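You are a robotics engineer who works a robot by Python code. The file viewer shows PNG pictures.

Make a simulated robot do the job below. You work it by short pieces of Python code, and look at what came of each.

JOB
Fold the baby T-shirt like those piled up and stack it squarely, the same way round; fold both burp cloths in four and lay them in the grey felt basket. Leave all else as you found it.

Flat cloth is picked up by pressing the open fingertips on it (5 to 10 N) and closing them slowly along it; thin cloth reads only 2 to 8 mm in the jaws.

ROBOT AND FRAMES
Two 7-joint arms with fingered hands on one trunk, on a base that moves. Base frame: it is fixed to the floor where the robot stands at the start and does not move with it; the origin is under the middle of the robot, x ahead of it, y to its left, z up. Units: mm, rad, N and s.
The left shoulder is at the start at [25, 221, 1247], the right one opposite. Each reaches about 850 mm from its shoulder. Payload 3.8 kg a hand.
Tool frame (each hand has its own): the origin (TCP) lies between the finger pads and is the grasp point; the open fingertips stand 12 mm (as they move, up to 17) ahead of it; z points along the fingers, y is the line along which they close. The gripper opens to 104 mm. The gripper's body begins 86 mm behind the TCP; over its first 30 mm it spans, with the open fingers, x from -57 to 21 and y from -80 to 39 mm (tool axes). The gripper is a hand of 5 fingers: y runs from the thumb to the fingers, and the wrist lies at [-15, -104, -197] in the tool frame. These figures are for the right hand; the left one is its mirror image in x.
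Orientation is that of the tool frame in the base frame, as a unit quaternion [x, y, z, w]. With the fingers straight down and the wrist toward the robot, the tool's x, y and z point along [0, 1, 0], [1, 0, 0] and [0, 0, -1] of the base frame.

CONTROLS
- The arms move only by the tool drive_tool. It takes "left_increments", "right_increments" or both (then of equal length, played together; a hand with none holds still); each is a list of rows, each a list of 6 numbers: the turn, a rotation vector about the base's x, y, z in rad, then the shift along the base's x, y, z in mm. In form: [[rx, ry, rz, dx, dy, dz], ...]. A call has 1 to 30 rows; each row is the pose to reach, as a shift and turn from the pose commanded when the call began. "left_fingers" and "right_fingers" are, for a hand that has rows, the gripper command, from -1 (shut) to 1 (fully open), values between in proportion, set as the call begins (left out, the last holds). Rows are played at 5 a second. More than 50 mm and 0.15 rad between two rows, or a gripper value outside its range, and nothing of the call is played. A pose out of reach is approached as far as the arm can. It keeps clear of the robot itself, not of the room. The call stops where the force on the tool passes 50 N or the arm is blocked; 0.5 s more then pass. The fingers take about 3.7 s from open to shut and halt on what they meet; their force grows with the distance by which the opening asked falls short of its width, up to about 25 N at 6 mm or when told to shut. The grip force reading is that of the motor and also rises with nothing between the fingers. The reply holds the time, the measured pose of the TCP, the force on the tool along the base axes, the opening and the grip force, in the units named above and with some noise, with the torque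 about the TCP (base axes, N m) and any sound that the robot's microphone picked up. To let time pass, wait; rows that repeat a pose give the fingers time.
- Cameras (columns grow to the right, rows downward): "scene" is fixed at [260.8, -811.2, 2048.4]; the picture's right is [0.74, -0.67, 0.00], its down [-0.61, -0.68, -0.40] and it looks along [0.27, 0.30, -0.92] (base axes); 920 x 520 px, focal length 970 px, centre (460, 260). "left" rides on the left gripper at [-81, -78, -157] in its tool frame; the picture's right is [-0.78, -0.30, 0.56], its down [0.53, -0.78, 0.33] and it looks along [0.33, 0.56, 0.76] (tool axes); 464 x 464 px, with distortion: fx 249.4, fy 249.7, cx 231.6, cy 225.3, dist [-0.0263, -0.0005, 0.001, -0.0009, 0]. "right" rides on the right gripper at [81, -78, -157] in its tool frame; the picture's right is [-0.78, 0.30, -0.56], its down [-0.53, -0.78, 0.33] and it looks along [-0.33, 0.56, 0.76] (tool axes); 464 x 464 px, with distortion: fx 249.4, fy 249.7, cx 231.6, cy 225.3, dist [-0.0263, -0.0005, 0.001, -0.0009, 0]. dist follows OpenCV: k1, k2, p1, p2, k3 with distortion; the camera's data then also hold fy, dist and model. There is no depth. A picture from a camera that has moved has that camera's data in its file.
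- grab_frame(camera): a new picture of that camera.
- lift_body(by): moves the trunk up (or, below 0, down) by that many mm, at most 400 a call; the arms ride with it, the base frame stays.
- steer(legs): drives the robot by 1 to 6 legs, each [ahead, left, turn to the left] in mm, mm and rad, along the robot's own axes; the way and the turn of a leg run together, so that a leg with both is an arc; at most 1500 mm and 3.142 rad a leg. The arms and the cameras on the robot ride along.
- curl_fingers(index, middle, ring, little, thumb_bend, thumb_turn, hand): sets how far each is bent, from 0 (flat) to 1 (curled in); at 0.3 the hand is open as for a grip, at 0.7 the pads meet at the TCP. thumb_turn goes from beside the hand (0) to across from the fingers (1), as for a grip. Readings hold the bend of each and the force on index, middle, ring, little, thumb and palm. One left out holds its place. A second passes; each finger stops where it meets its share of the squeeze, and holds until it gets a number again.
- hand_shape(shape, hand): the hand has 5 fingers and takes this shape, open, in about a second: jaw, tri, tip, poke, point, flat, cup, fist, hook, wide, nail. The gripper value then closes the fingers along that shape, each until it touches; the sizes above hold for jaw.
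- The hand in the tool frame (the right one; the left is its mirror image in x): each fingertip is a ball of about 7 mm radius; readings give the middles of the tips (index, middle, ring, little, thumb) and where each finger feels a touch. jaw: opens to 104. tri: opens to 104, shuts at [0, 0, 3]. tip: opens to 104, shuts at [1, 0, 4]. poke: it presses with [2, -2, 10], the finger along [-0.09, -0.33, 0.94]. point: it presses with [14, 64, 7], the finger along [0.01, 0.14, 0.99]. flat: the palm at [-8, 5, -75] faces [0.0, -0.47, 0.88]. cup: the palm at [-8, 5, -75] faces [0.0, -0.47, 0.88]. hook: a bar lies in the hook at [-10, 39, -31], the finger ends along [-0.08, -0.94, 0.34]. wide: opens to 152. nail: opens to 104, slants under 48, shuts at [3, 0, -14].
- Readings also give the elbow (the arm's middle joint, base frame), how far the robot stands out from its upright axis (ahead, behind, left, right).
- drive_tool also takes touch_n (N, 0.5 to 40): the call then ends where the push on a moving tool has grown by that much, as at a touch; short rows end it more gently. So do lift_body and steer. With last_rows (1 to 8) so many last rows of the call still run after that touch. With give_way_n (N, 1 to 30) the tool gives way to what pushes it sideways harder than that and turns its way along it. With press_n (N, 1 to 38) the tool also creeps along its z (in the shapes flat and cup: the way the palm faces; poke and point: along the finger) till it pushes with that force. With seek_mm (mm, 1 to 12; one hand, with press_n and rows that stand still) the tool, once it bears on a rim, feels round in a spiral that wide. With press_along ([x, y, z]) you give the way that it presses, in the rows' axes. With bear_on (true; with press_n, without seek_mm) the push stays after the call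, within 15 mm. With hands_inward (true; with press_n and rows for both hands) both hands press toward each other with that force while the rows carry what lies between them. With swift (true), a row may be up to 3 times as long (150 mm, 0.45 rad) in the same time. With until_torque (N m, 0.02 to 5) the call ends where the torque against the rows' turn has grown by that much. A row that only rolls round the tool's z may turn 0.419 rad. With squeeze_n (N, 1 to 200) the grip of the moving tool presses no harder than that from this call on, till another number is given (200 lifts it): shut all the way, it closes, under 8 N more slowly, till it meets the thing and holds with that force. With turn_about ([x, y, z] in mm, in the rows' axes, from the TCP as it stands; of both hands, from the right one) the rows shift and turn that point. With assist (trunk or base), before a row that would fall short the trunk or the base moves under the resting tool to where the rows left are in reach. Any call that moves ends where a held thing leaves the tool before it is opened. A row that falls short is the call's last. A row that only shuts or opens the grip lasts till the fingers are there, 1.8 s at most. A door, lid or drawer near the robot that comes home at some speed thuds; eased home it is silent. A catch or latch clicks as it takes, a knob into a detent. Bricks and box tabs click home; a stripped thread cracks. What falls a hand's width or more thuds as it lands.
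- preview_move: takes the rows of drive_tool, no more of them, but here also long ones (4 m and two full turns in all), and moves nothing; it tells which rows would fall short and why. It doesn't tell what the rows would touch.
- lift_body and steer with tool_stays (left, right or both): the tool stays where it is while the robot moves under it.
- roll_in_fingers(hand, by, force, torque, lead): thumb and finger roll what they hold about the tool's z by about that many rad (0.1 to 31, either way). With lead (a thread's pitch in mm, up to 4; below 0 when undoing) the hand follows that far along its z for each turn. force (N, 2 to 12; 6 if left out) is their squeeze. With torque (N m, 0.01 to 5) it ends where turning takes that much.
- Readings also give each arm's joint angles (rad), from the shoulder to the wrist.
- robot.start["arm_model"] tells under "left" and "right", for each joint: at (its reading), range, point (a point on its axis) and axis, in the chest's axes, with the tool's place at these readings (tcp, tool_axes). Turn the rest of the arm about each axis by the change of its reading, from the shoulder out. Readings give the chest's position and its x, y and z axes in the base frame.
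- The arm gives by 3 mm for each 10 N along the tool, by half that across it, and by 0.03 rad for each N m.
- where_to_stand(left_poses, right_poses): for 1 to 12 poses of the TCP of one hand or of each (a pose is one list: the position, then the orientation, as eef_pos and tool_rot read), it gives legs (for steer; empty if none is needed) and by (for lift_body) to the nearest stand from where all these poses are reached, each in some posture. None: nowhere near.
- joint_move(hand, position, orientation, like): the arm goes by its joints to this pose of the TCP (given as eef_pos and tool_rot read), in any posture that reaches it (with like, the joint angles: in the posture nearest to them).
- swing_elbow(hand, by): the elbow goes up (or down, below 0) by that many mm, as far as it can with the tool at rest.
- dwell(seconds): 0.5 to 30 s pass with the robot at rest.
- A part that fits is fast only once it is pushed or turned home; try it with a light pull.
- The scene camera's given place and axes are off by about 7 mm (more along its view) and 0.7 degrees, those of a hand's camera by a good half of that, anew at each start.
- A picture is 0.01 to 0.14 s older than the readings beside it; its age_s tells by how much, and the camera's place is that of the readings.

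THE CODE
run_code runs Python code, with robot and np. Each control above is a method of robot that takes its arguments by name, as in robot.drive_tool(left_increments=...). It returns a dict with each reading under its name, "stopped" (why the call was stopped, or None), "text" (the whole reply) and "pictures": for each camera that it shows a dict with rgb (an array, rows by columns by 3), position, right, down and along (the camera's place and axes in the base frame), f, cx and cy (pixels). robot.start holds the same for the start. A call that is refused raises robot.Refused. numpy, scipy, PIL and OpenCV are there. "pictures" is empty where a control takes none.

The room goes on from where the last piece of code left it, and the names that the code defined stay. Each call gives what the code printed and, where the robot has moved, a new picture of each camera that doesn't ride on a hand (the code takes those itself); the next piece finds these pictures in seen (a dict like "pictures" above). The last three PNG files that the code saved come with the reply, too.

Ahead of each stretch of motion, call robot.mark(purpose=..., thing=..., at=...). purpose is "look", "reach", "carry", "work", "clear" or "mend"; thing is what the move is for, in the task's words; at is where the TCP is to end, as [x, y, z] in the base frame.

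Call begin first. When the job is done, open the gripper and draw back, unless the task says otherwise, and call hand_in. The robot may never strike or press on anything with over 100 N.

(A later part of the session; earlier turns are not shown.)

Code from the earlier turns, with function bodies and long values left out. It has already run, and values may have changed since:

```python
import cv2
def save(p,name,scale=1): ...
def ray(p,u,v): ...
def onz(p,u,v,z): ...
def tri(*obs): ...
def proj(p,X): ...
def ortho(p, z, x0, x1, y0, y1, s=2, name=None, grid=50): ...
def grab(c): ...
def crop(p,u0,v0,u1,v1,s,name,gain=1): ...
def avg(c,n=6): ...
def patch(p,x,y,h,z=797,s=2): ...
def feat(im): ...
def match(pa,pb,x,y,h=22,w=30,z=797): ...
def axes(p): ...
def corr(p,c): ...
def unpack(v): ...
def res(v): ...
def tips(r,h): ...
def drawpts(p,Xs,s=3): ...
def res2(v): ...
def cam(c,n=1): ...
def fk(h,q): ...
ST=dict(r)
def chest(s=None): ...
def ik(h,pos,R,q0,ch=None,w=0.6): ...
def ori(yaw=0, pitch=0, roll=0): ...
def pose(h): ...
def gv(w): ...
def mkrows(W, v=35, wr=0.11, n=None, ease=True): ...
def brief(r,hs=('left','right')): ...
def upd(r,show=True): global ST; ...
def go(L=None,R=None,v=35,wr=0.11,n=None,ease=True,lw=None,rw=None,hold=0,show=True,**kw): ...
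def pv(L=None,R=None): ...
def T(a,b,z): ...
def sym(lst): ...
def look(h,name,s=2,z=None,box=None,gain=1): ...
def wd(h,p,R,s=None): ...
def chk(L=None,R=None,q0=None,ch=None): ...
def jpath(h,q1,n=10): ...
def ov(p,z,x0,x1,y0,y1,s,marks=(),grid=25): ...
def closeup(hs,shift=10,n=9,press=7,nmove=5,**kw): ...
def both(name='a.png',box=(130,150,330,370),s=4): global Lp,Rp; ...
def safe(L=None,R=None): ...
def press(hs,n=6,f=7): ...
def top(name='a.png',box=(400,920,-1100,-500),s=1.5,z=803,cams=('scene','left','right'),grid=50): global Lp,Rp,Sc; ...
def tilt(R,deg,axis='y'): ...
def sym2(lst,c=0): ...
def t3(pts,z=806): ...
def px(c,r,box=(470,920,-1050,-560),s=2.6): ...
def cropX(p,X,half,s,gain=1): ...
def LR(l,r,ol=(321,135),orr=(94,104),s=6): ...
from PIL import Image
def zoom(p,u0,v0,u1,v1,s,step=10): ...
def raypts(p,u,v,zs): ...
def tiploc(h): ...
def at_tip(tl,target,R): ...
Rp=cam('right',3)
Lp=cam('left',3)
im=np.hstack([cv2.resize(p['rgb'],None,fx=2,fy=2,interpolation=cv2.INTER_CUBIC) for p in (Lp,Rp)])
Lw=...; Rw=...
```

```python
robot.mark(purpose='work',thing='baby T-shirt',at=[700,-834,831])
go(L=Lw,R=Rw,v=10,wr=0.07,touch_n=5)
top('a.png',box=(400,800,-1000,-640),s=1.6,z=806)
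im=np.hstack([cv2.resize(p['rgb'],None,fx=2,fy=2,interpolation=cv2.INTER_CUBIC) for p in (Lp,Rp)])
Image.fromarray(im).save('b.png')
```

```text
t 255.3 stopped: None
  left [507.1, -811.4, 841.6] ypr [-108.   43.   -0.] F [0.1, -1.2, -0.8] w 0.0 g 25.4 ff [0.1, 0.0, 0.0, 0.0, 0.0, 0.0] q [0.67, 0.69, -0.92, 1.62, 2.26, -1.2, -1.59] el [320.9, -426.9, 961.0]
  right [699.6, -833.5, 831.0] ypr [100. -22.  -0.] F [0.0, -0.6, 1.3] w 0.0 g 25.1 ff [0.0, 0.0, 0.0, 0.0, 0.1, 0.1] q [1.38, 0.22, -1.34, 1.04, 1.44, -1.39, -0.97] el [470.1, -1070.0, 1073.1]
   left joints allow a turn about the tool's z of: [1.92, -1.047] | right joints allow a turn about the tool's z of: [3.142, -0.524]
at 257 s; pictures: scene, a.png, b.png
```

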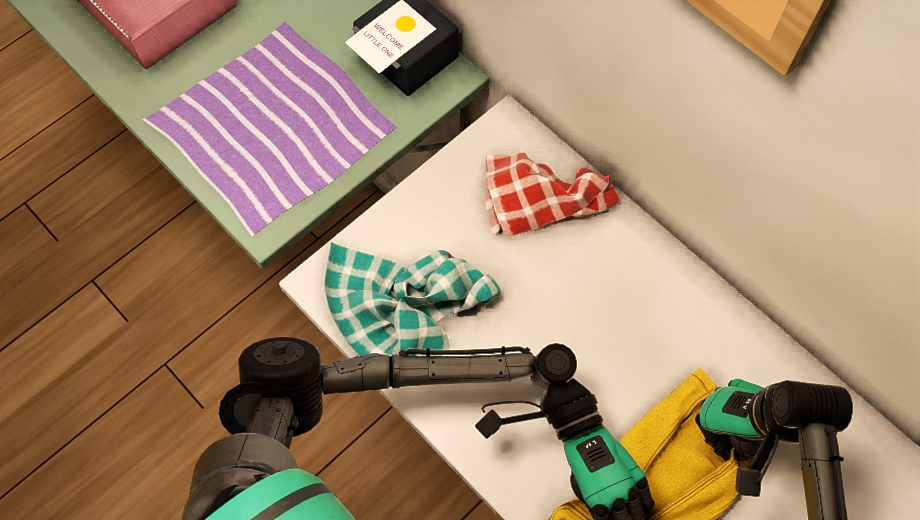

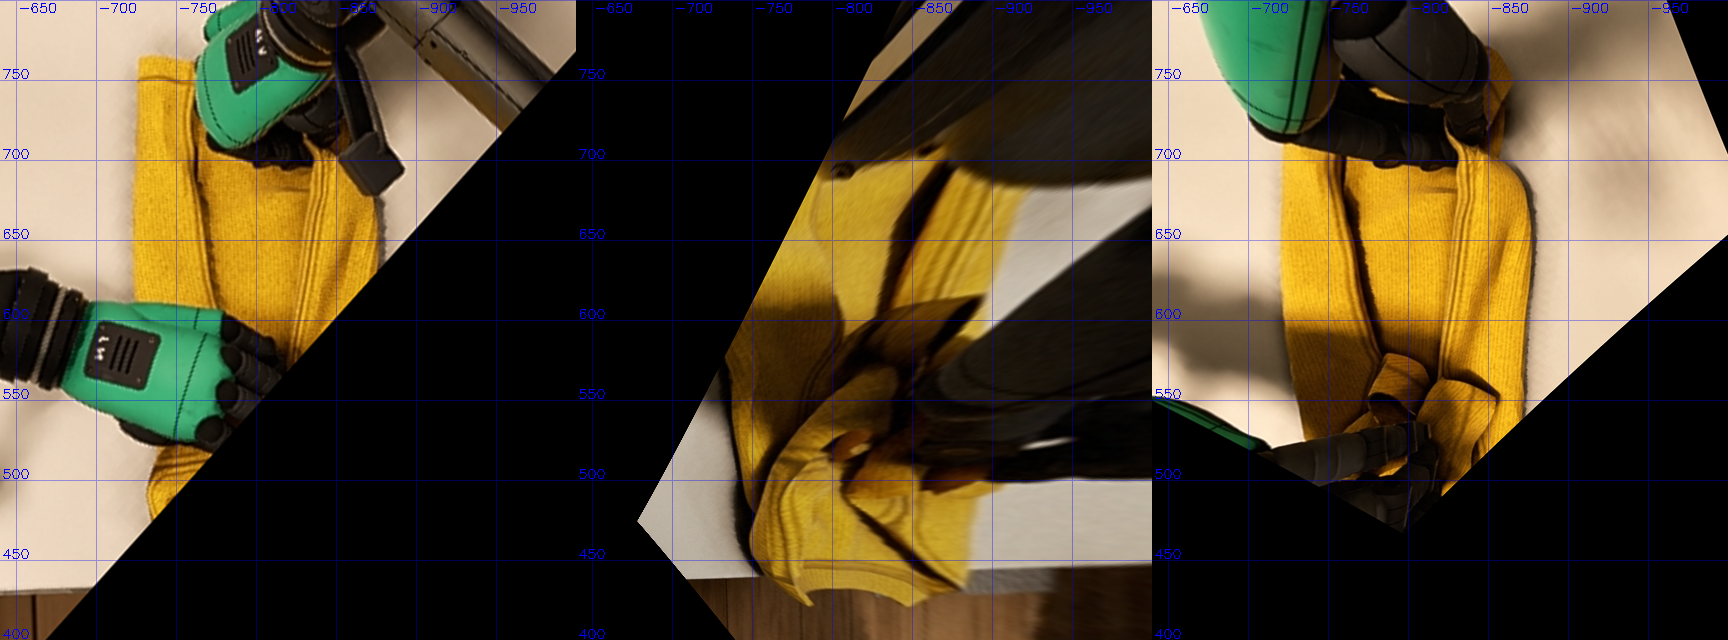

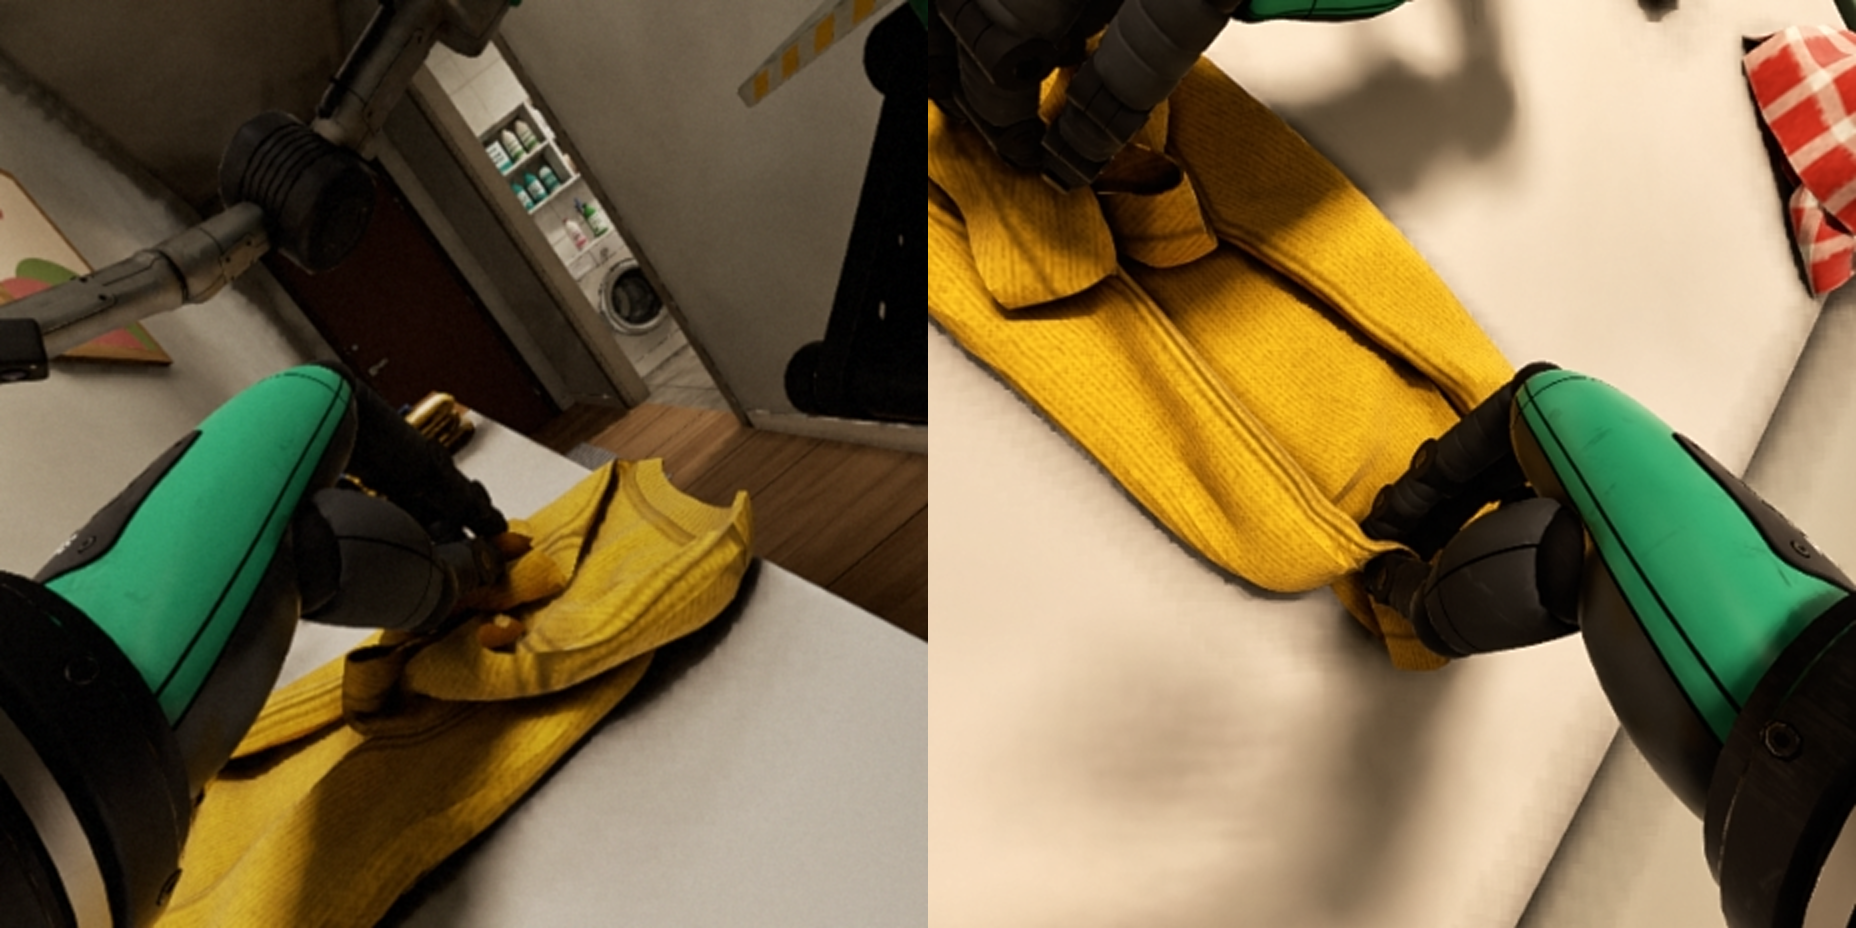

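```python
robot.mark(purpose='clear',thing='baby T-shirt',at=[697,-820,833])
pR,RR=pose('right'); pL,RL=pose('left')
Rw=[(pR+RR.apply([0,12,0])+[0,0,5],ori(98,-14))]
Lw=[(pL+[0,0,4],None)]
assert safe(L=Lw,R=Rw)
go(L=Lw,R=Rw,n=6,ease=False,lw=28,rw=32)
top('a.png',box=(400,800,-1000,-640),s=1.6,z=806)
im=np.hstack([cv2.resize(p['rgb'],None,fx=2,fy=2,interpolation=cv2.INTER_CUBIC) for p in (Lp,Rp)])
Image.fromarray(im).save('b.png'); print(np.round(tips(ST,'right')))
```

```text
t 258.8 stopped: None
  left [506.7, -811.6, 845.4] ypr [-108.   43.    0.] F [0.1, -1.1, -1.1] w 29.1 g 0.0 ff [0.1, 0.0, 0.0, 0.0, 0.1, 0.1] q [0.67, 0.69, -0.91, 1.63, 2.26, -1.19, -1.59] el [319.9, -426.1, 961.0]
  right [697.5, -822.8, 832.0] ypr [ 98. -14.   0.] F [0.5, -0.1, 0.5] w 33.5 g 0.1 ff [0.0, 0.1, 0.0, 0.1, 0.0, 0.1] q [1.33, 0.26, -1.27, 1.06, 1.5, -1.34, -0.98] el [464.9, -1082.0, 1062.0]
   left joints allow a turn about the tool's z of: [1.92, -1.047] | right joints allow a turn about the tool's z of: [3.142, -0.524]
[[ 689. -803.  824.]
 [ 706. -800.  823.]
 [ 721. -797.  826.]
 [ 736. -790.  838.]
 [ 701. -847.  834.]]
at 259 s; pictures: scene, a.png, b.png
```

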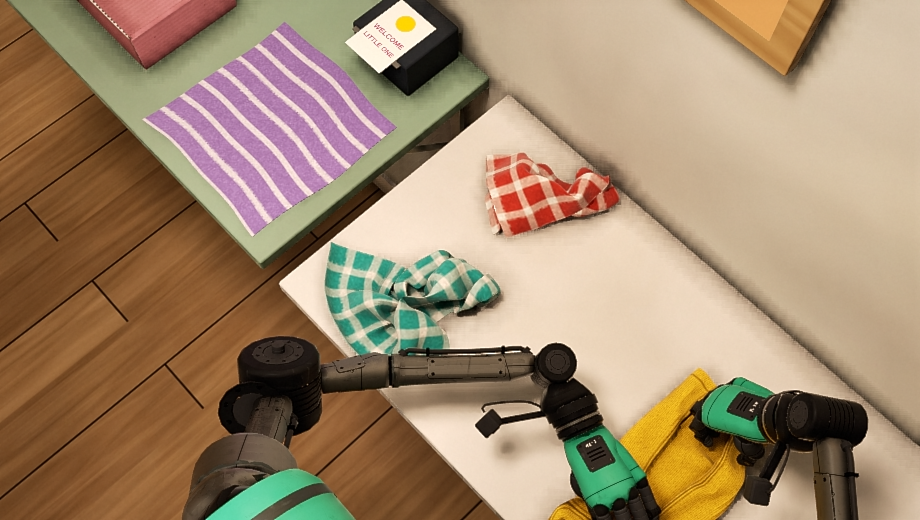

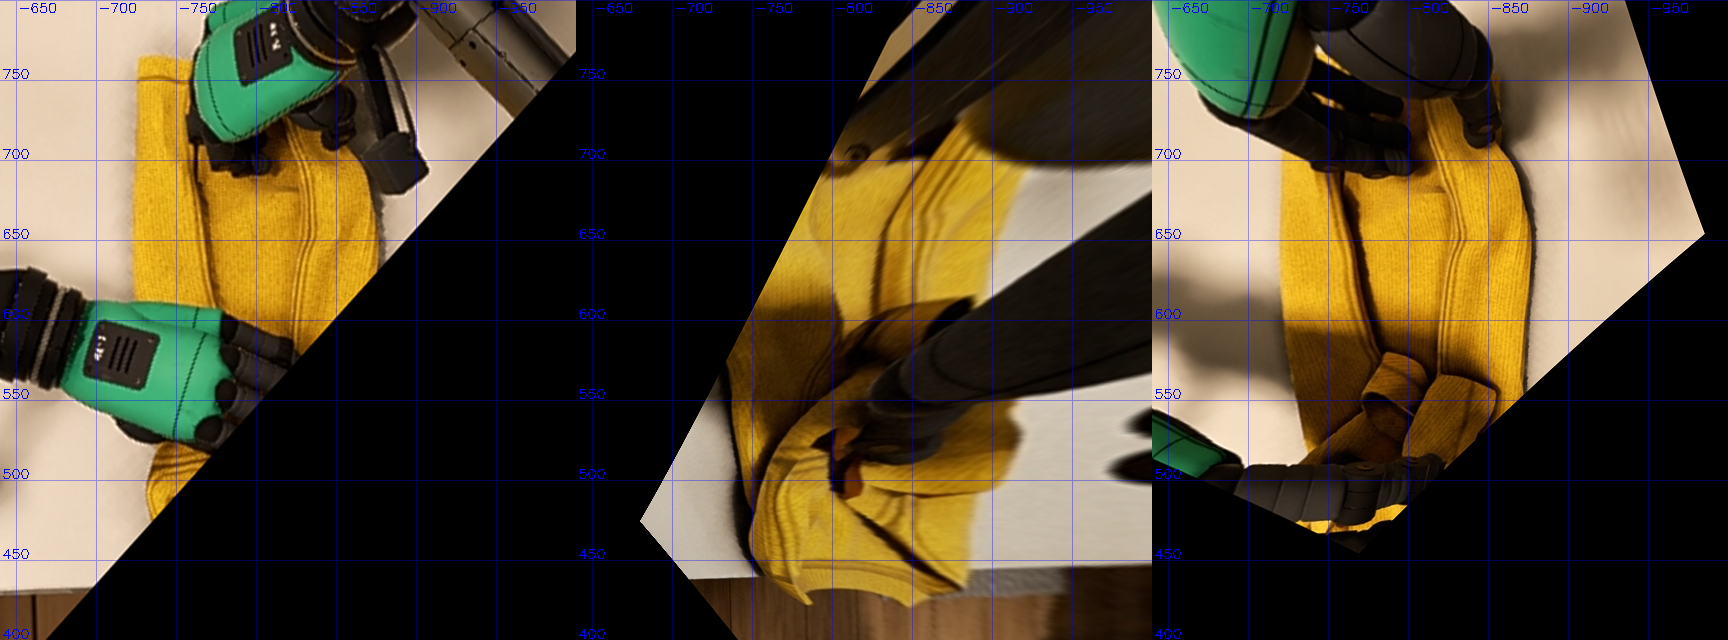

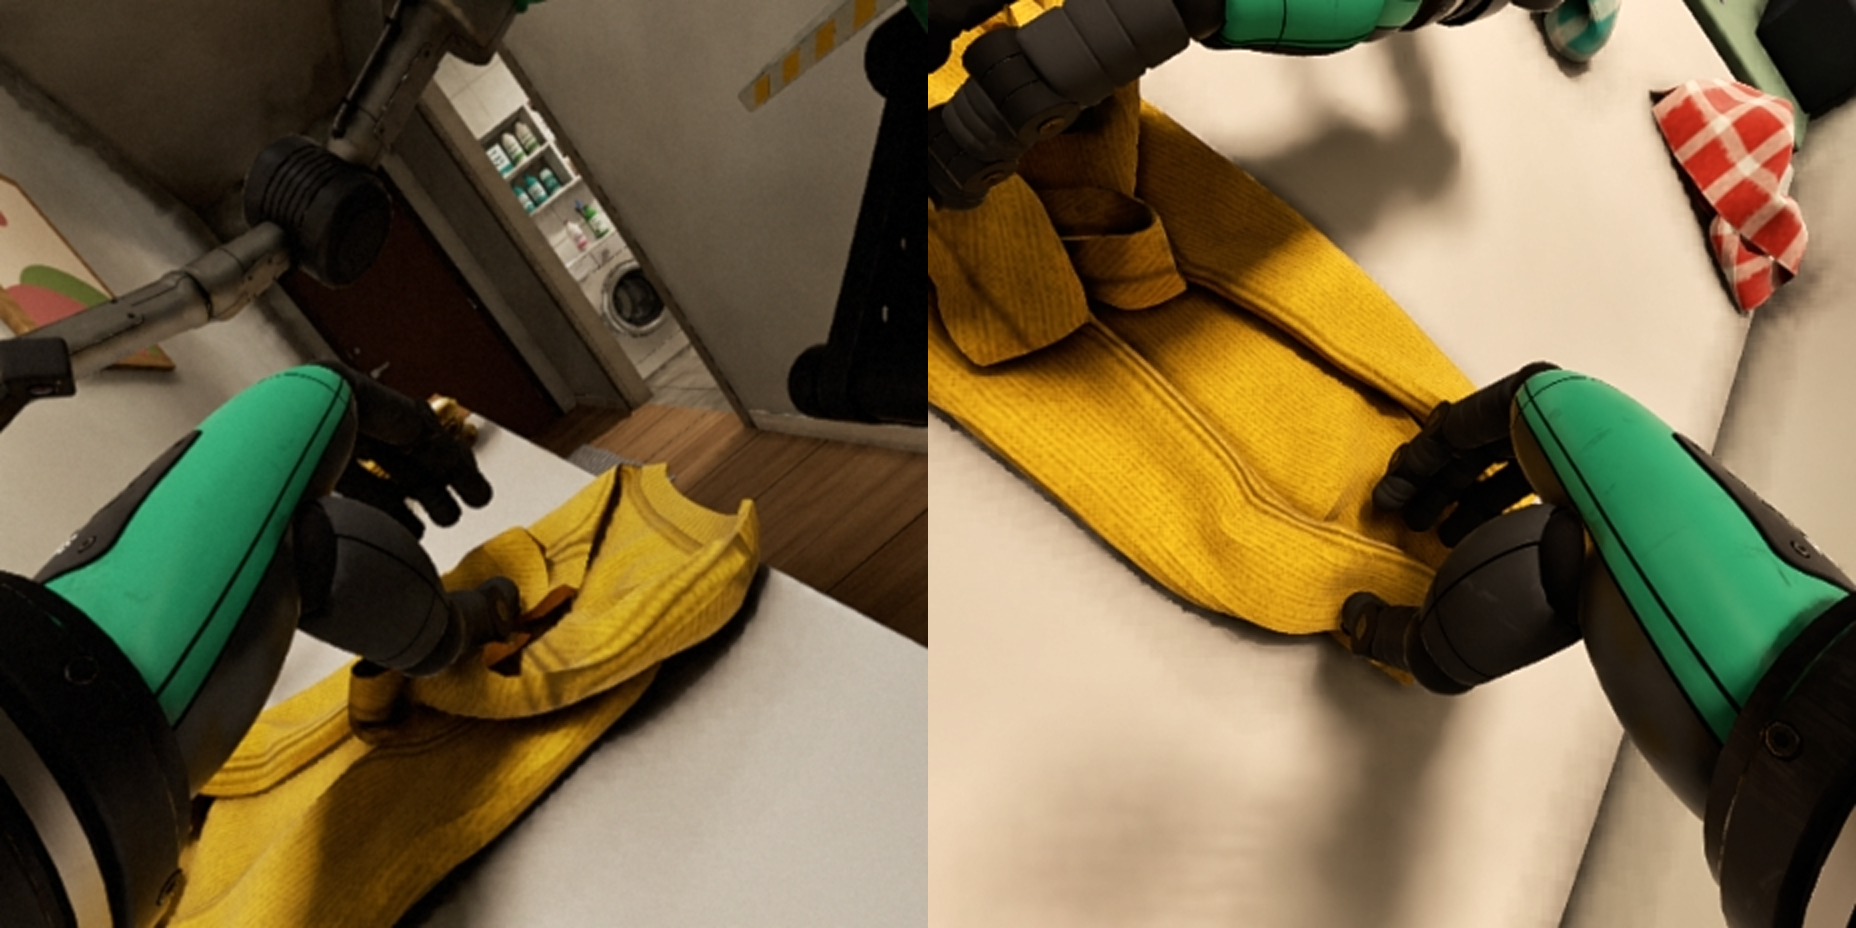

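```python
robot.mark(purpose='clear',thing='baby T-shirt',at=[640,-930,930])
pR,RR=pose('right'); pL,RL=pose('left')
Lw=[(pL+[0,8,35],ori(-100,35)),((540,-680,930),ori(-65,10))]
Rw=[(pR+[0,0,35],ori(92,-10)),((640,-920,930),ori(65,0))]
assert safe(L=Lw,R=Rw)
go(L=Lw,R=Rw,v=32)
top('a.png',box=(400,800,-1000,-640),s=1.6,z=806)
im=np.hstack([cv2.resize(p['rgb'],None,fx=2,fy=2,interpolation=cv2.INTER_CUBIC) for p in (Lp,Rp)])
Image.fromarray(im).save('b.png')
```

```text
t 261.3 stopped: None
  left [539.9, -680.0, 930.1] ypr [-65.  10.   0.] F [0.4, -0.2, -0.7] w 29.1 g 0.0 ff [0.0, 0.0, 0.0, 0.1, 0.0, 0.0] q [0.93, 1.31, -0.92, 2.26, 1.63, -0.82, -0.36] el [262.0, -317.9, 1102.0]
  right [639.9, -920.2, 929.3] ypr [65.  0.  0.] F [0.2, 0.2, -0.2] w 33.5 g 0.1 ff [0.0, 0.0, 0.0, 0.0, 0.0, 0.0] q [1.23, 0.92, -1.09, 1.86, 1.51, -1.11, -0.3] el [377.0, -1250.9, 1079.0]
   left joints allow a turn about the tool's z of: [3.142, -0.873] | right joints allow a turn about the tool's z of: [3.142, -2.793]
at 261 s; pictures: scene, a.png, b.png
```

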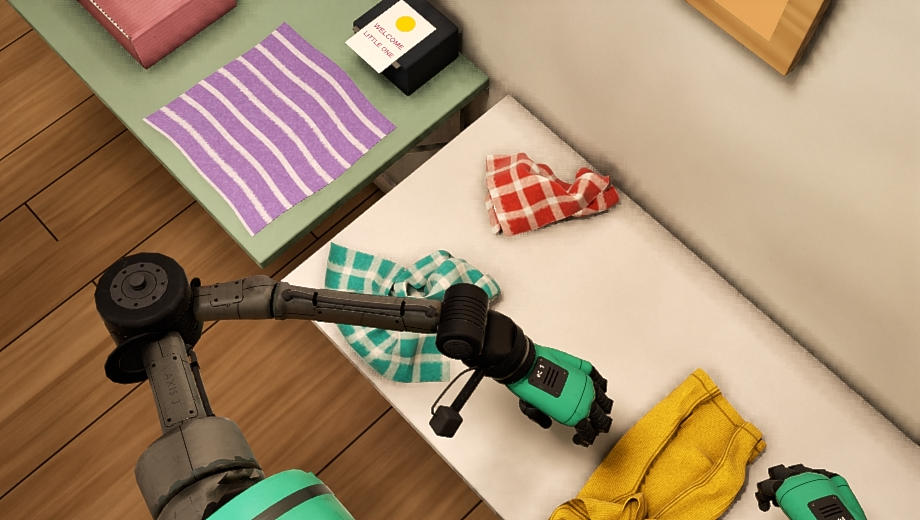

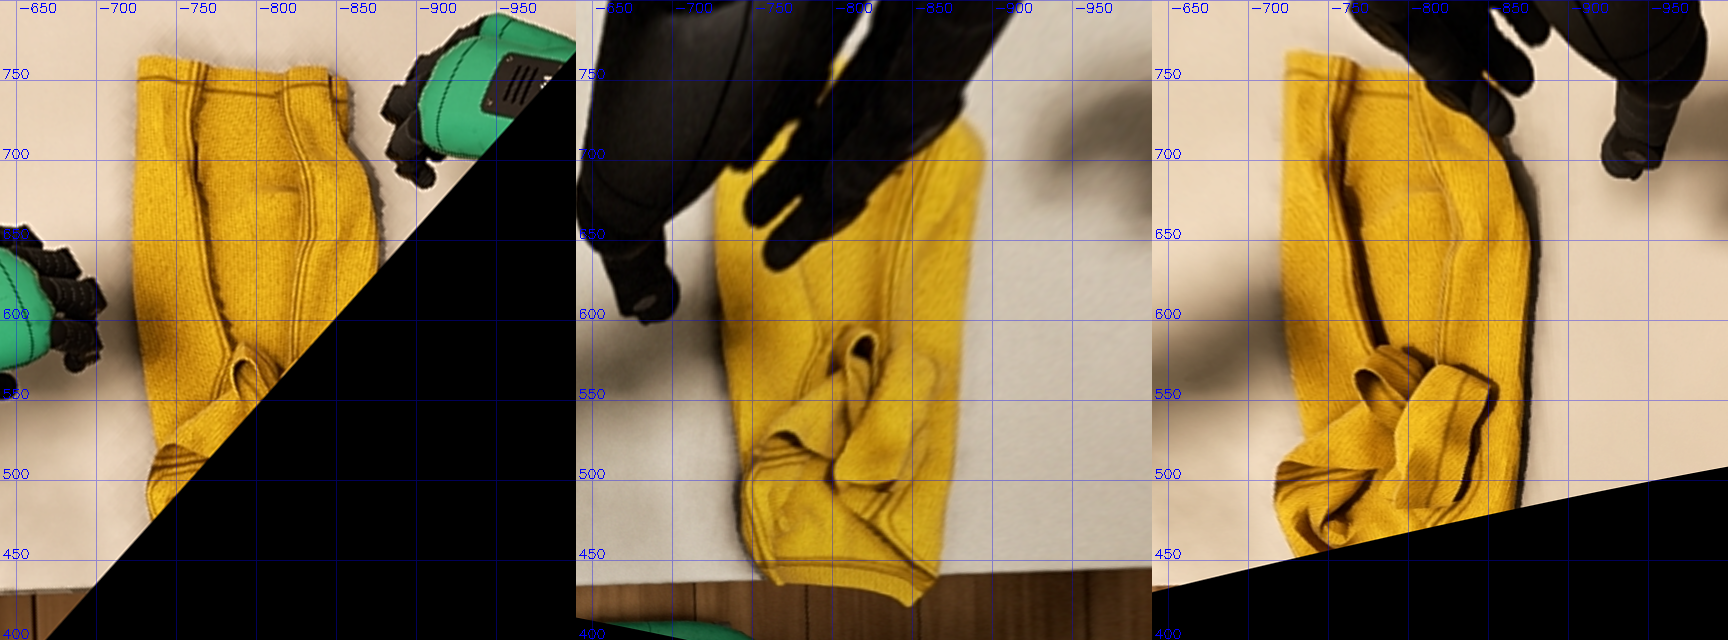

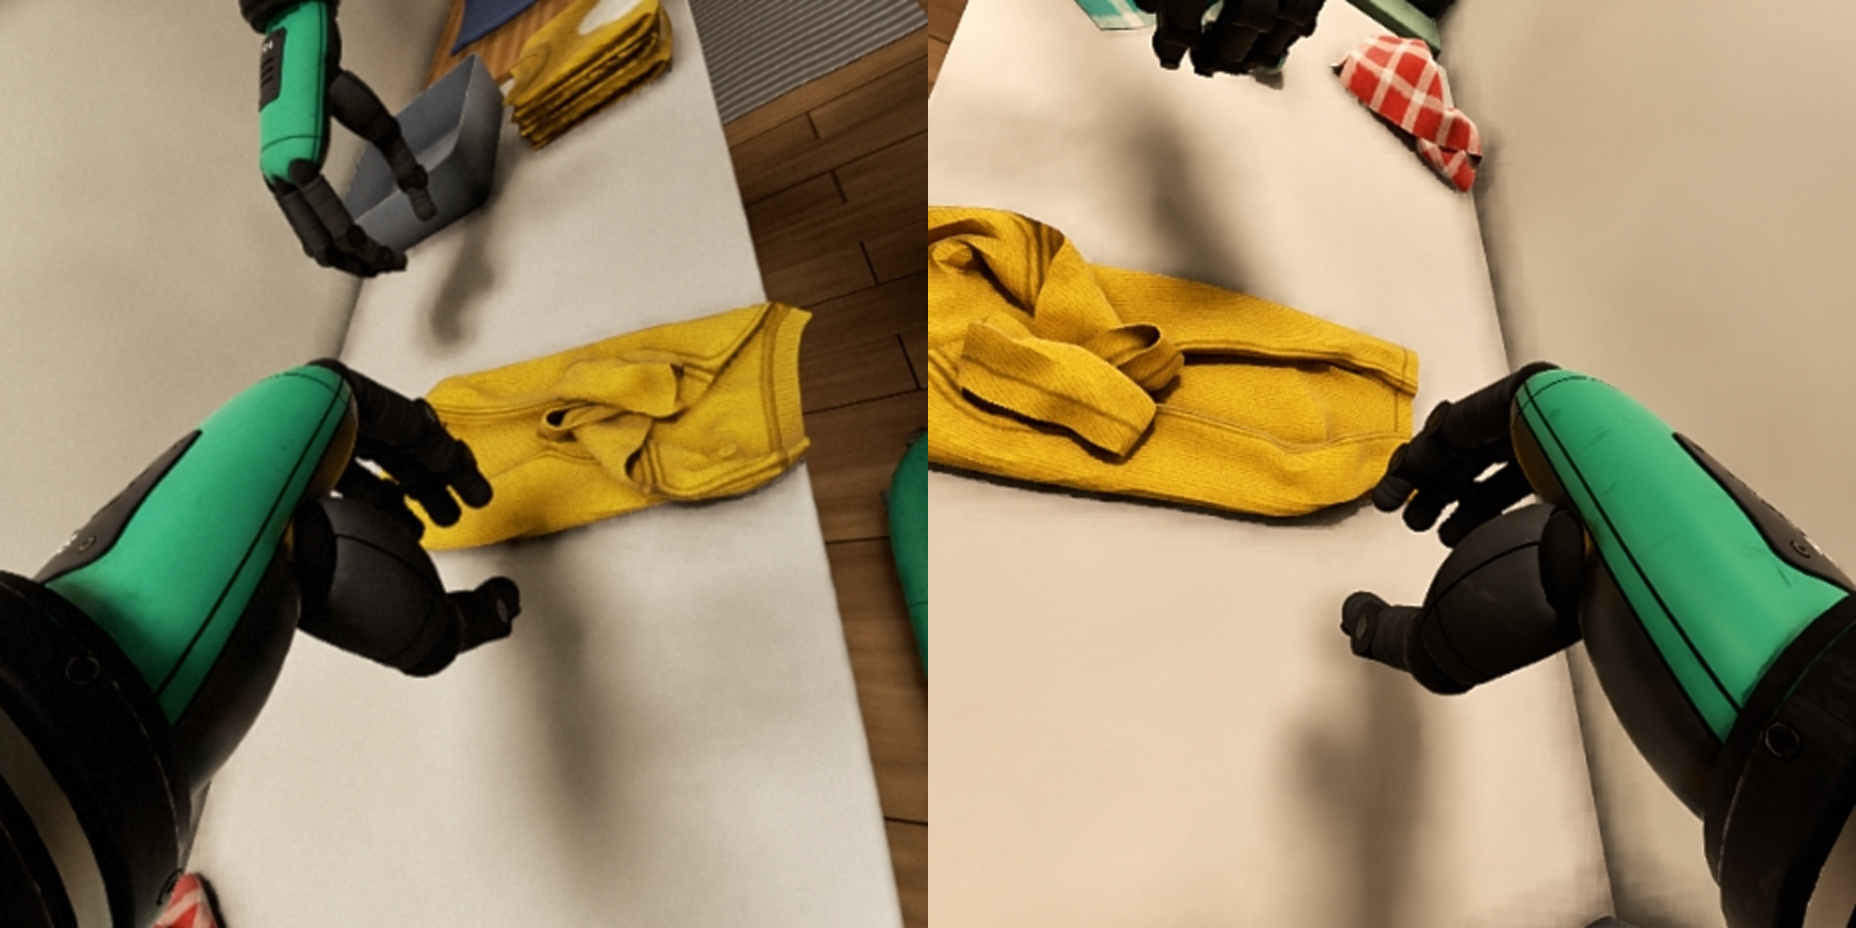

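```python
Sc=cam('scene',3); Rp=cam('right',3); Lp=cam('left',3)
a=zoom(Lp,250,135,420,275,5); b=zoom(Rp,0,90,170,230,5)
Image.fromarray(np.hstack([a,b])).save('a.png')
a=zoom(Sc,530,355,790,520,6,10)
Image.fromarray(a).save('b.png')
```

```text
at 261 s; pictures: a.png, b.png
```

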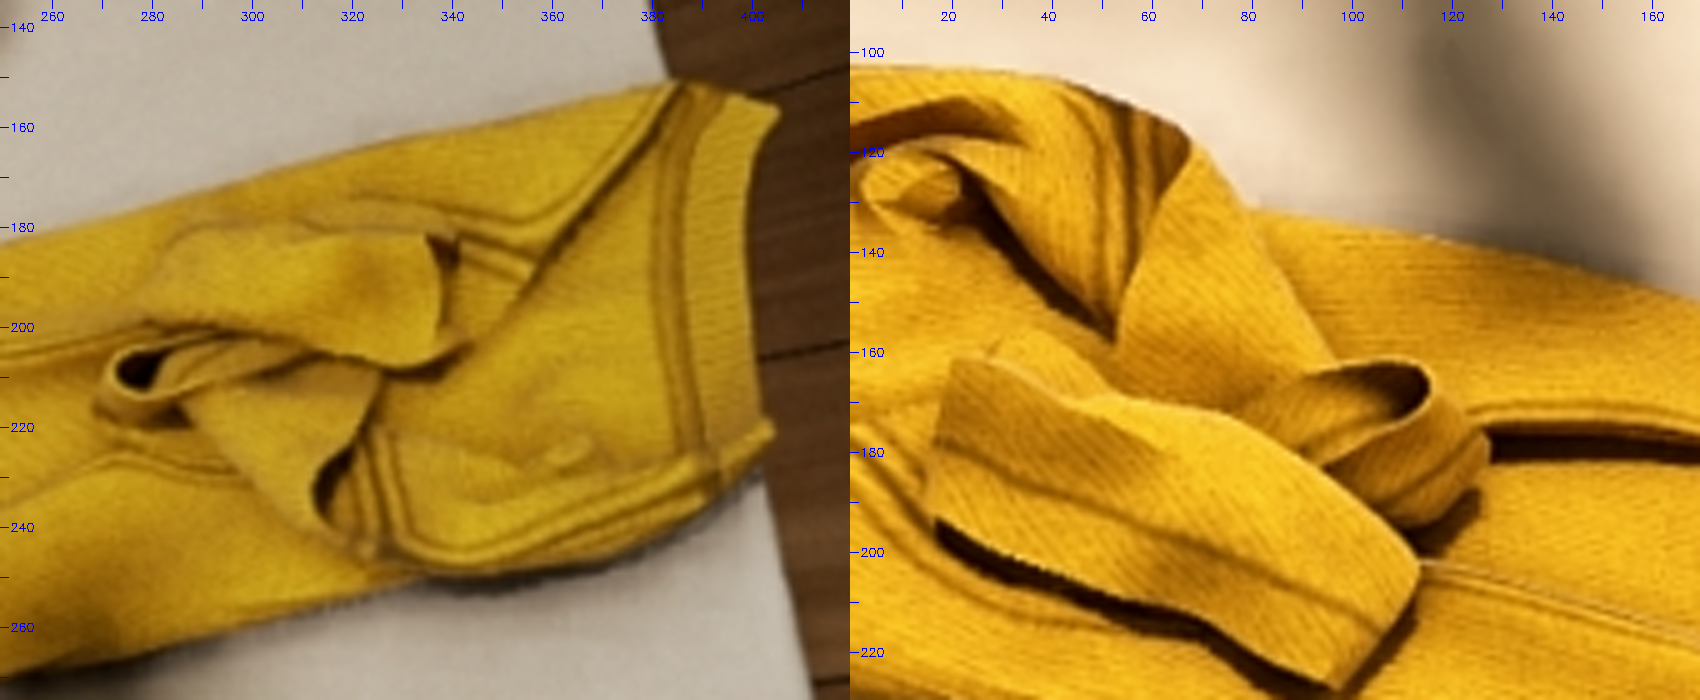

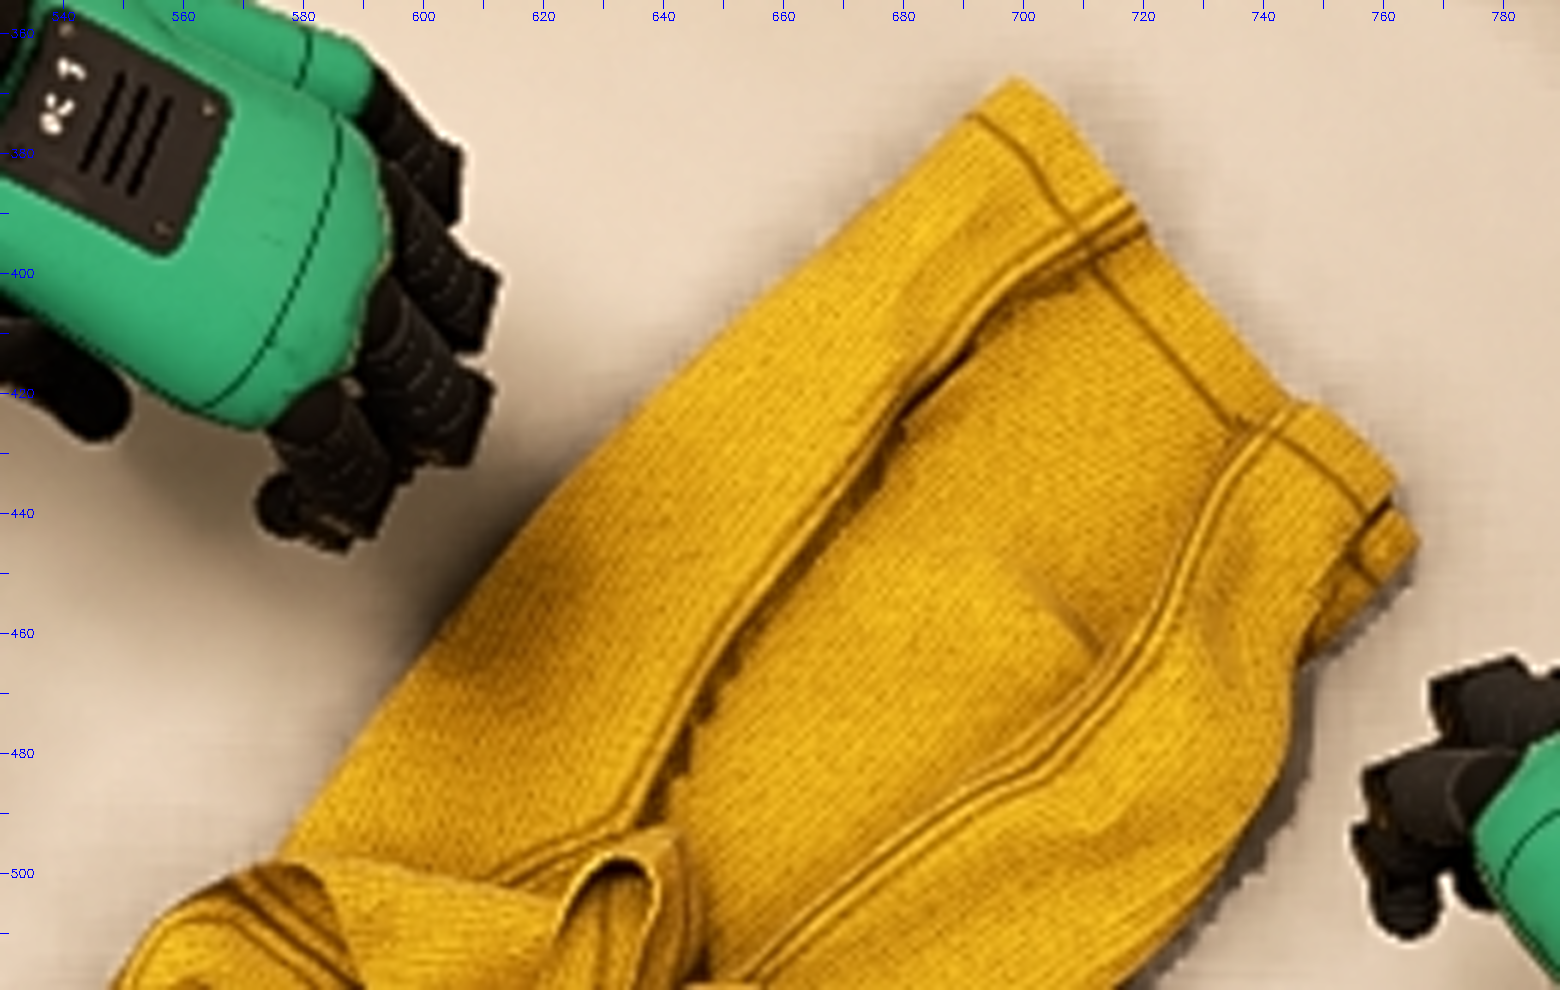

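```python
print('twist',tri((Lp,316,241),(Rp,66,118),(Sc,583,502)))
print('shoulder tip',tri((Lp,329,245),(Rp,46,107)), tri((Sc,565,501),(Rp,46,107)))
print('armhole low',tri((Lp,324,220),(Rp,53,156)))
print('L cuff',tri((Lp,273,208),(Rp,114,166),(Sc,634,498)))
print('R cuff a',tri((Lp,335,207),(Rp,20,162)))
print('R cuff b',tri((Lp,335,182),(Rp,16,194)))
print('R cuff c',tri((Lp,287,181),(Rp,96,227)))
print('R cuff d',tri((Lp,277,199),(Rp,113,203)))
print('wrinkle',tri((Lp,363,226),(Rp,10,127)))
for u,v in [(404,221),(388,233),(405,157),(385,151),(350,178),(360,245),(340,249),(320,250),(300,256),(320,164),(290,173)]:
    print((u,v),np.round(onz(Lp,u,v,806),0),np.round(onz(Lp,u,v,830),0))
print(Lp['position'],Rp['position'])
```

```text
twist (array([ 515.1, -747.2,  833.8]), [2.7, 2.5, 3.5])
shoulder tip (array([ 497.8, -738.4,  834.1]), [3.9, 3.9]) (array([ 497.4, -736.1,  832.1]), [4.0, 4.0])
armhole low (array([ 510.5, -781.3,  813.8]), [2.7, 2.7])
L cuff (array([ 564.7, -792.3,  843.4]), [2.1, 2.7, 2.8])
R cuff a (array([ 491.4, -796.5,  816.3]), [7.9, 7.9])
R cuff b (array([ 492.6, -831.9,  816.5]), [4.8, 4.8])
R cuff c (array([ 559.9, -854.4,  818.4]), [2.9, 2.9])
R cuff d (array([ 572.6, -825.2,  820.8]), [2.9, 2.9])
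wrinkle (array([ 469.9, -762.9,  816.6]), [1.3, 1.3])
(404, 221) [ 435. -766.  806.] [ 434. -753.  830.]
(388, 233) [ 450. -756.  806.] [ 448. -743.  830.]
(405, 157) [ 421. -847.  806.] [ 422. -827.  830.]
(385, 151) [ 439. -865.  806.] [ 438. -843.  830.]
(350, 178) [ 482. -839.  806.] [ 476. -819.  830.]
(360, 245) [ 478. -746.  806.] [ 473. -735.  830.]
(340, 249) [ 499. -744.  806.] [ 492. -733.  830.]
(320, 250) [ 521. -746.  806.] [ 513. -735.  830.]
(300, 256) [ 546. -741.  806.] [ 535. -731.  830.]
(320, 164) [ 519. -878.  806.] [ 511. -855.  830.]
(290, 173) [ 565. -879.  806.] [ 553. -856.  830.]
[ 424.6671 -621.434  1072.6606] [ 535.4945 -955.7383 1086.3914]
at 261 s; pictures: none, as the robot has not moved
```

```python
def tipsloc(h,w):
    s=1 if h=='right' else -1
    d=w/2+7.5
    return np.array([[6*s,d,3.7],[-10.5*s,d,4.6],[-27.5*s,d,0.4],[0,-d,2.5]])
RL_=ori(-70,15); RR_=ori(84,-12)
pl=np.array([728,-743,824.]); 
mid=tipsloc('right',50)[1]
pr=at_tip(mid,(738,-836,832),RR_); print(pr)
Lw=[(pl+[-20,10,45],RL_),(pl,RL_)]; Rw=[(pr+[-10,-5,35],RR_),(pr,RR_)]
assert safe(L=Lw,R=Rw)
robot.mark(purpose='work',thing='baby T-shirt',at=[float(v) for v in pr+[0,-30,-14]])
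go(L=Lw,R=Rw,v=32,lw=14,rw=50)
press(['left'],6,8)
press(['right'],7,2.5)
print(np.round(tips(ST,'right'),1))
```

```text
[ 724.3346 -865.5669  843.2566]
t 263.6 stopped: None
  left [728.3, -743.0, 824.0] ypr [-70.  15.  -0.] F [0.3, 0.0, -0.7] w 14.3 g 0.1 ff [0.0, 0.0, 0.1, 0.1, 0.0, 0.0] q [1.04, 0.58, -1.02, 1.27, 1.72, -0.9, -0.96] el [393.9, -452.0, 1012.1]
  right [724.8, -865.3, 844.2] ypr [ 84. -12.   0.] F [0.1, 0.2, 0.3] w 50.2 g 0.1 ff [0.1, 0.1, 0.0, 0.0, 0.0, 0.0] q [1.33, 0.36, -1.22, 1.09, 1.48, -1.29, -0.83] el [460.1, -1111.2, 1065.2]
   left joints allow a turn about the tool's z of: [0.873, -3.491] | right joints allow a turn about the tool's z of: [2.967, -0.524]
t 265.3 stopped: None
  left [729.3, -745.4, 819.8] ypr [-70.  15.   0.] F [-0.2, 1.1, 9.1] w 12.5 g 0.1 ff [0.1, 0.1, 0.0, 0.0, 0.0, 0.1] q [1.04, 0.57, -1.02, 1.26, 1.71, -0.89, -0.96] el [394.9, -455.8, 1010.1]
  right [724.0, -865.5, 843.8] ypr [ 84. -12.  -0.] F [0.4, 0.0, 0.6] w 50.2 g 0.1 ff [0.0, 0.0, 0.0, 0.1, 0.0, 0.0] q [1.33, 0.36, -1.22, 1.09, 1.48, -1.28, -0.83] el [459.9, -1111.9, 1064.0]
   left joints allow a turn about the tool's z of: [0.873, -3.316]
t 267.2 stopped: None
  left [729.5, -746.1, 820.2] ypr [-70.  15.   0.] F [0.9, -1.6, 7.9] w 14.3 g 0.0 ff [0.0, 0.0, 0.1, 0.1, 0.0, 0.0] q [1.04, 0.57, -1.02, 1.26, 1.71, -0.89, -0.96] el [394.9, -455.8, 1010.1]
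  right [724.0, -866.6, 839.8] ypr [ 84. -12.  -0.] F [0.2, 0.0, 0.6] w 50.2 g 0.1 ff [0.0, 0.0, 0.1, 0.0, 0.0, 0.1] q [1.32, 0.36, -1.22, 1.08, 1.48, -1.28, -0.83] el [459.1, -1112.0, 1063.1]
   right joints allow a turn about the tool's z of: [2.967, -0.524]
[[ 721.8 -835.3  829.2]
 [ 738.3 -837.   828.9]
 [ 754.9 -838.4  833.2]
 [ 770.6 -834.6  845.2]
 [ 720.3 -899.2  843.8]]
at 267 s; pictures: scene
```

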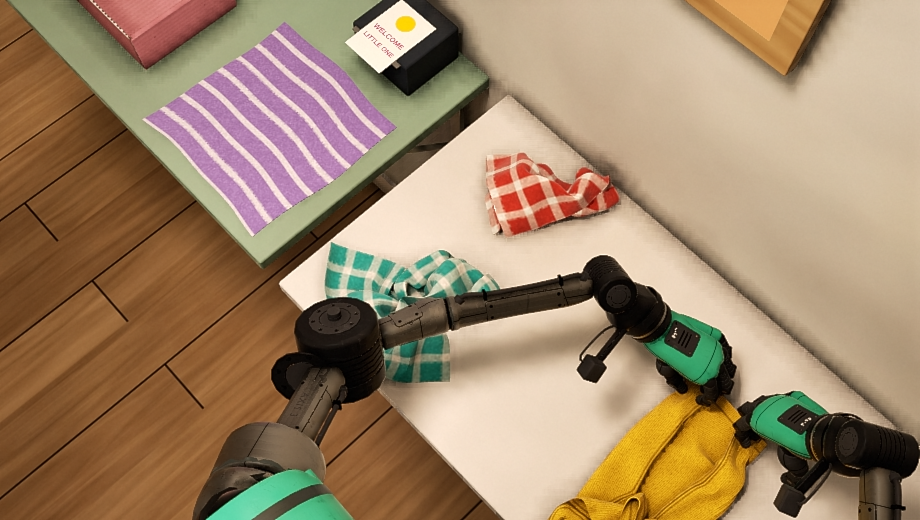

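```python
p,R=pose('right')
go(R=[(p+[0,0,-14],None)],n=5,ease=False,touch_n=2)
p,R=pose('right')
go(R=[(p+[0,-32,0],None)],n=9,ease=False,press_n=2.5,press_along=[0,0,-1])
print(np.round(tips(ST,'right'),1))
top('a.png',box=(560,800,-950,-680),s=2.2,z=808)
```

```text
t 268.7 stopped: None
  left [728.9, -745.3, 816.5] ypr [-70.  15.   0.] F [0.5, -0.4, 3.6] w 9.1 g 1.8 ff [0.0, 0.1, 0.0, 0.1, 0.1, 0.0] q [1.03, 0.57, -1.02, 1.26, 1.72, -0.89, -0.97] el [393.9, -456.0, 1008.9]
  right [724.1, -866.2, 826.0] ypr [ 84. -12.  -0.] F [0.2, 0.2, 2.5] w 49.9 g 0.0 ff [0.0, 0.0, 0.0, 0.1, 0.0, 0.1] q [1.3, 0.35, -1.23, 1.06, 1.47, -1.26, -0.85] el [457.9, -1109.0, 1056.9]
   right joints allow a turn about the tool's z of: [2.793, -0.524]
t 271.0 stopped: None
  left [728.9, -745.4, 817.2] ypr [-70.  15.   0.] F [0.7, -0.8, 4.4] w 8.3 g 0.9 ff [0.0, 0.0, 0.0, 0.0, 0.0, 0.0] q [1.03, 0.57, -1.02, 1.26, 1.72, -0.89, -0.97] el [395.0, -456.1, 1008.9]
  right [724.0, -898.3, 824.4] ypr [ 84. -12.  -0.] F [0.2, 0.6, 1.6] w 50.2 g 0.1 ff [0.1, 0.1, 0.1, 0.0, 0.0, 0.1] q [1.28, 0.43, -1.2, 1.1, 1.48, -1.27, -0.89] el [450.1, -1130.1, 1054.9]
   right joints allow a turn about the tool's z of: [2.967, -0.524]
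[[ 721.8 -867.   813.9]
 [ 738.4 -868.9  813.9]
 [ 754.9 -870.1  817.9]
 [ 770.6 -866.3  829.8]
 [ 720.3 -930.9  828.4]]
at 271 s; pictures: scene, a.png
```

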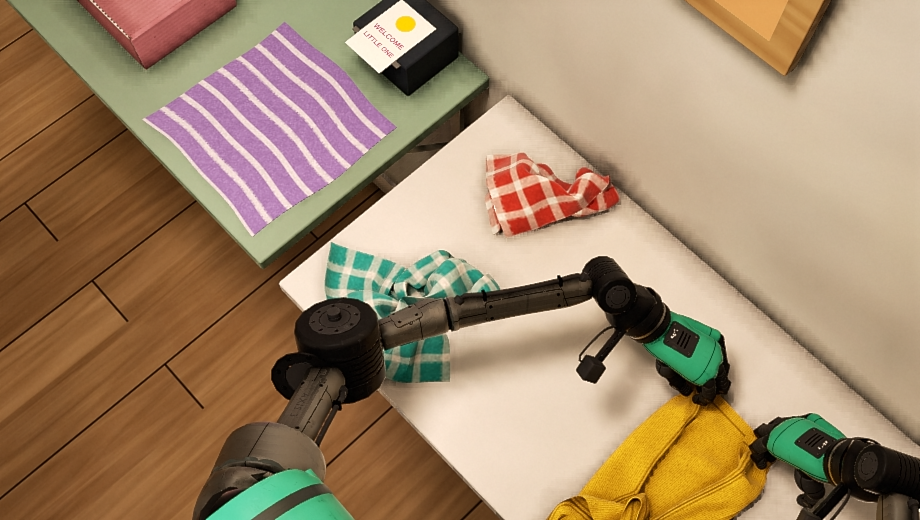

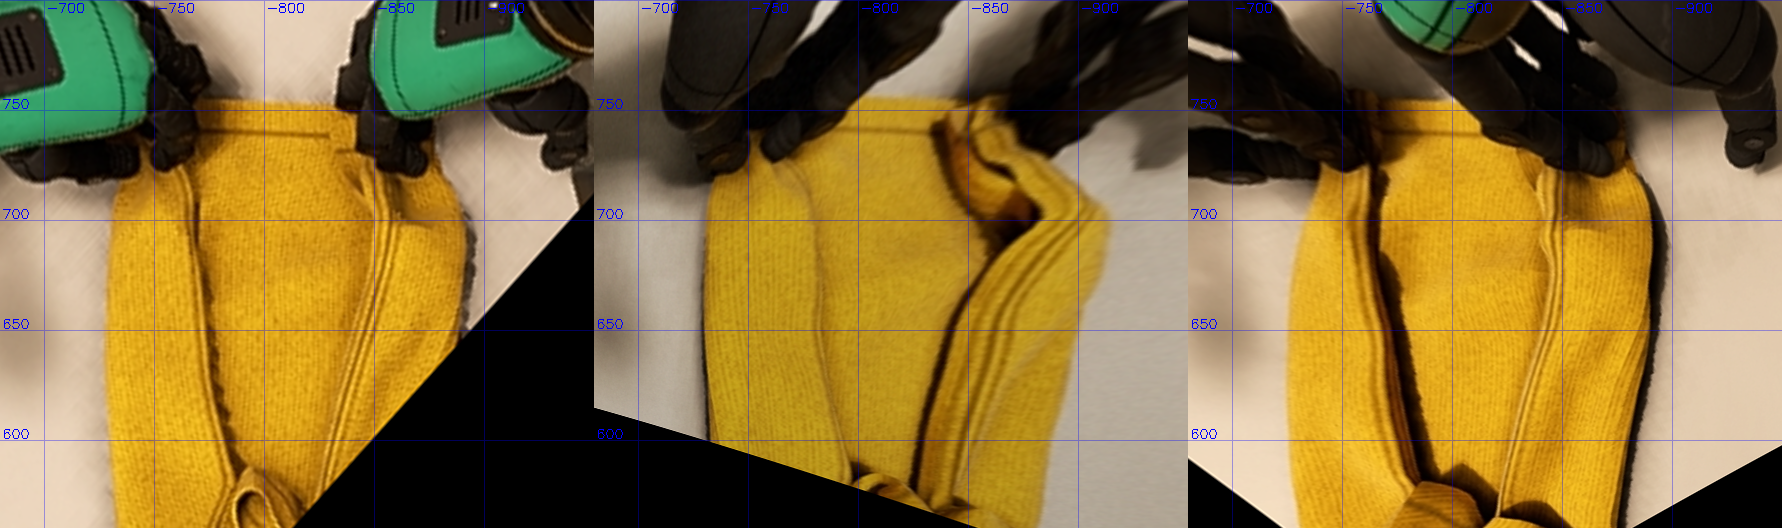

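```python
RL_=ori(-82,-8); RR_=ori(70,28)
mid=tipsloc('left',50)[1]
pl=at_tip(mid,(484,-775,824),RL_); print(pl)
pr=np.array([478,-856,824.])
pL,RL=pose('left'); pR,RR=pose('right')
Lw=[(pL+[-5,5,45],None),((560,-730,895),ori(-80,0)),(pl+[0,0,45],RL_),(pl,RL_)]
Rw=[(pR+[-5,0,40],None),((570,-890,890),ori(76,12)),(pr+[0,-5,40],RR_),(pr,RR_)]
assert safe(L=Lw,R=Rw)
robot.mark(purpose='work',thing='baby T-shirt',at=[float(v) for v in pl+[0,42,-10]])
go(L=Lw,R=Rw,v=32,lw=50,rw=14)
top('a.png',box=(400,640,-930,-660),s=2.2,z=808)
im=np.hstack([cv2.resize(p['rgb'],None,fx=2,fy=2,interpolation=cv2.INTER_CUBIC) for p in (Lp,Rp)])
Image.fromarray(im).save('b.png')
```

```text
[ 469.2122 -745.2248  833.0784]
t 274.1 stopped: None
  left [469.3, -745.0, 829.9] ypr [-82.  -8.  -0.] F [0.2, 0.1, -0.2] w 48.9 g 0.0 ff [0.0, 0.0, 0.1, 0.1, 0.0, 0.0] q [1.02, 0.96, -1.26, 2.25, 1.24, -1.11, -0.26] el [332.8, -370.2, 1044.1]
  right [478.0, -856.0, 823.7] ypr [70. 28.  0.] F [0.2, -0.2, 0.3] w 13.8 g 0.1 ff [0.1, 0.0, 0.0, 0.0, 0.0, 0.0] q [0.53, 1.2, -1.09, 2.27, 1.44, -0.26, -0.62] el [259.1, -1300.0, 1043.1]
   left joints allow a turn about the tool's z of: [3.142, -1.571] | right joints allow a turn about the tool's z of: [0.0, 0.0]
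at 274 s; pictures: scene, a.png, b.png
```

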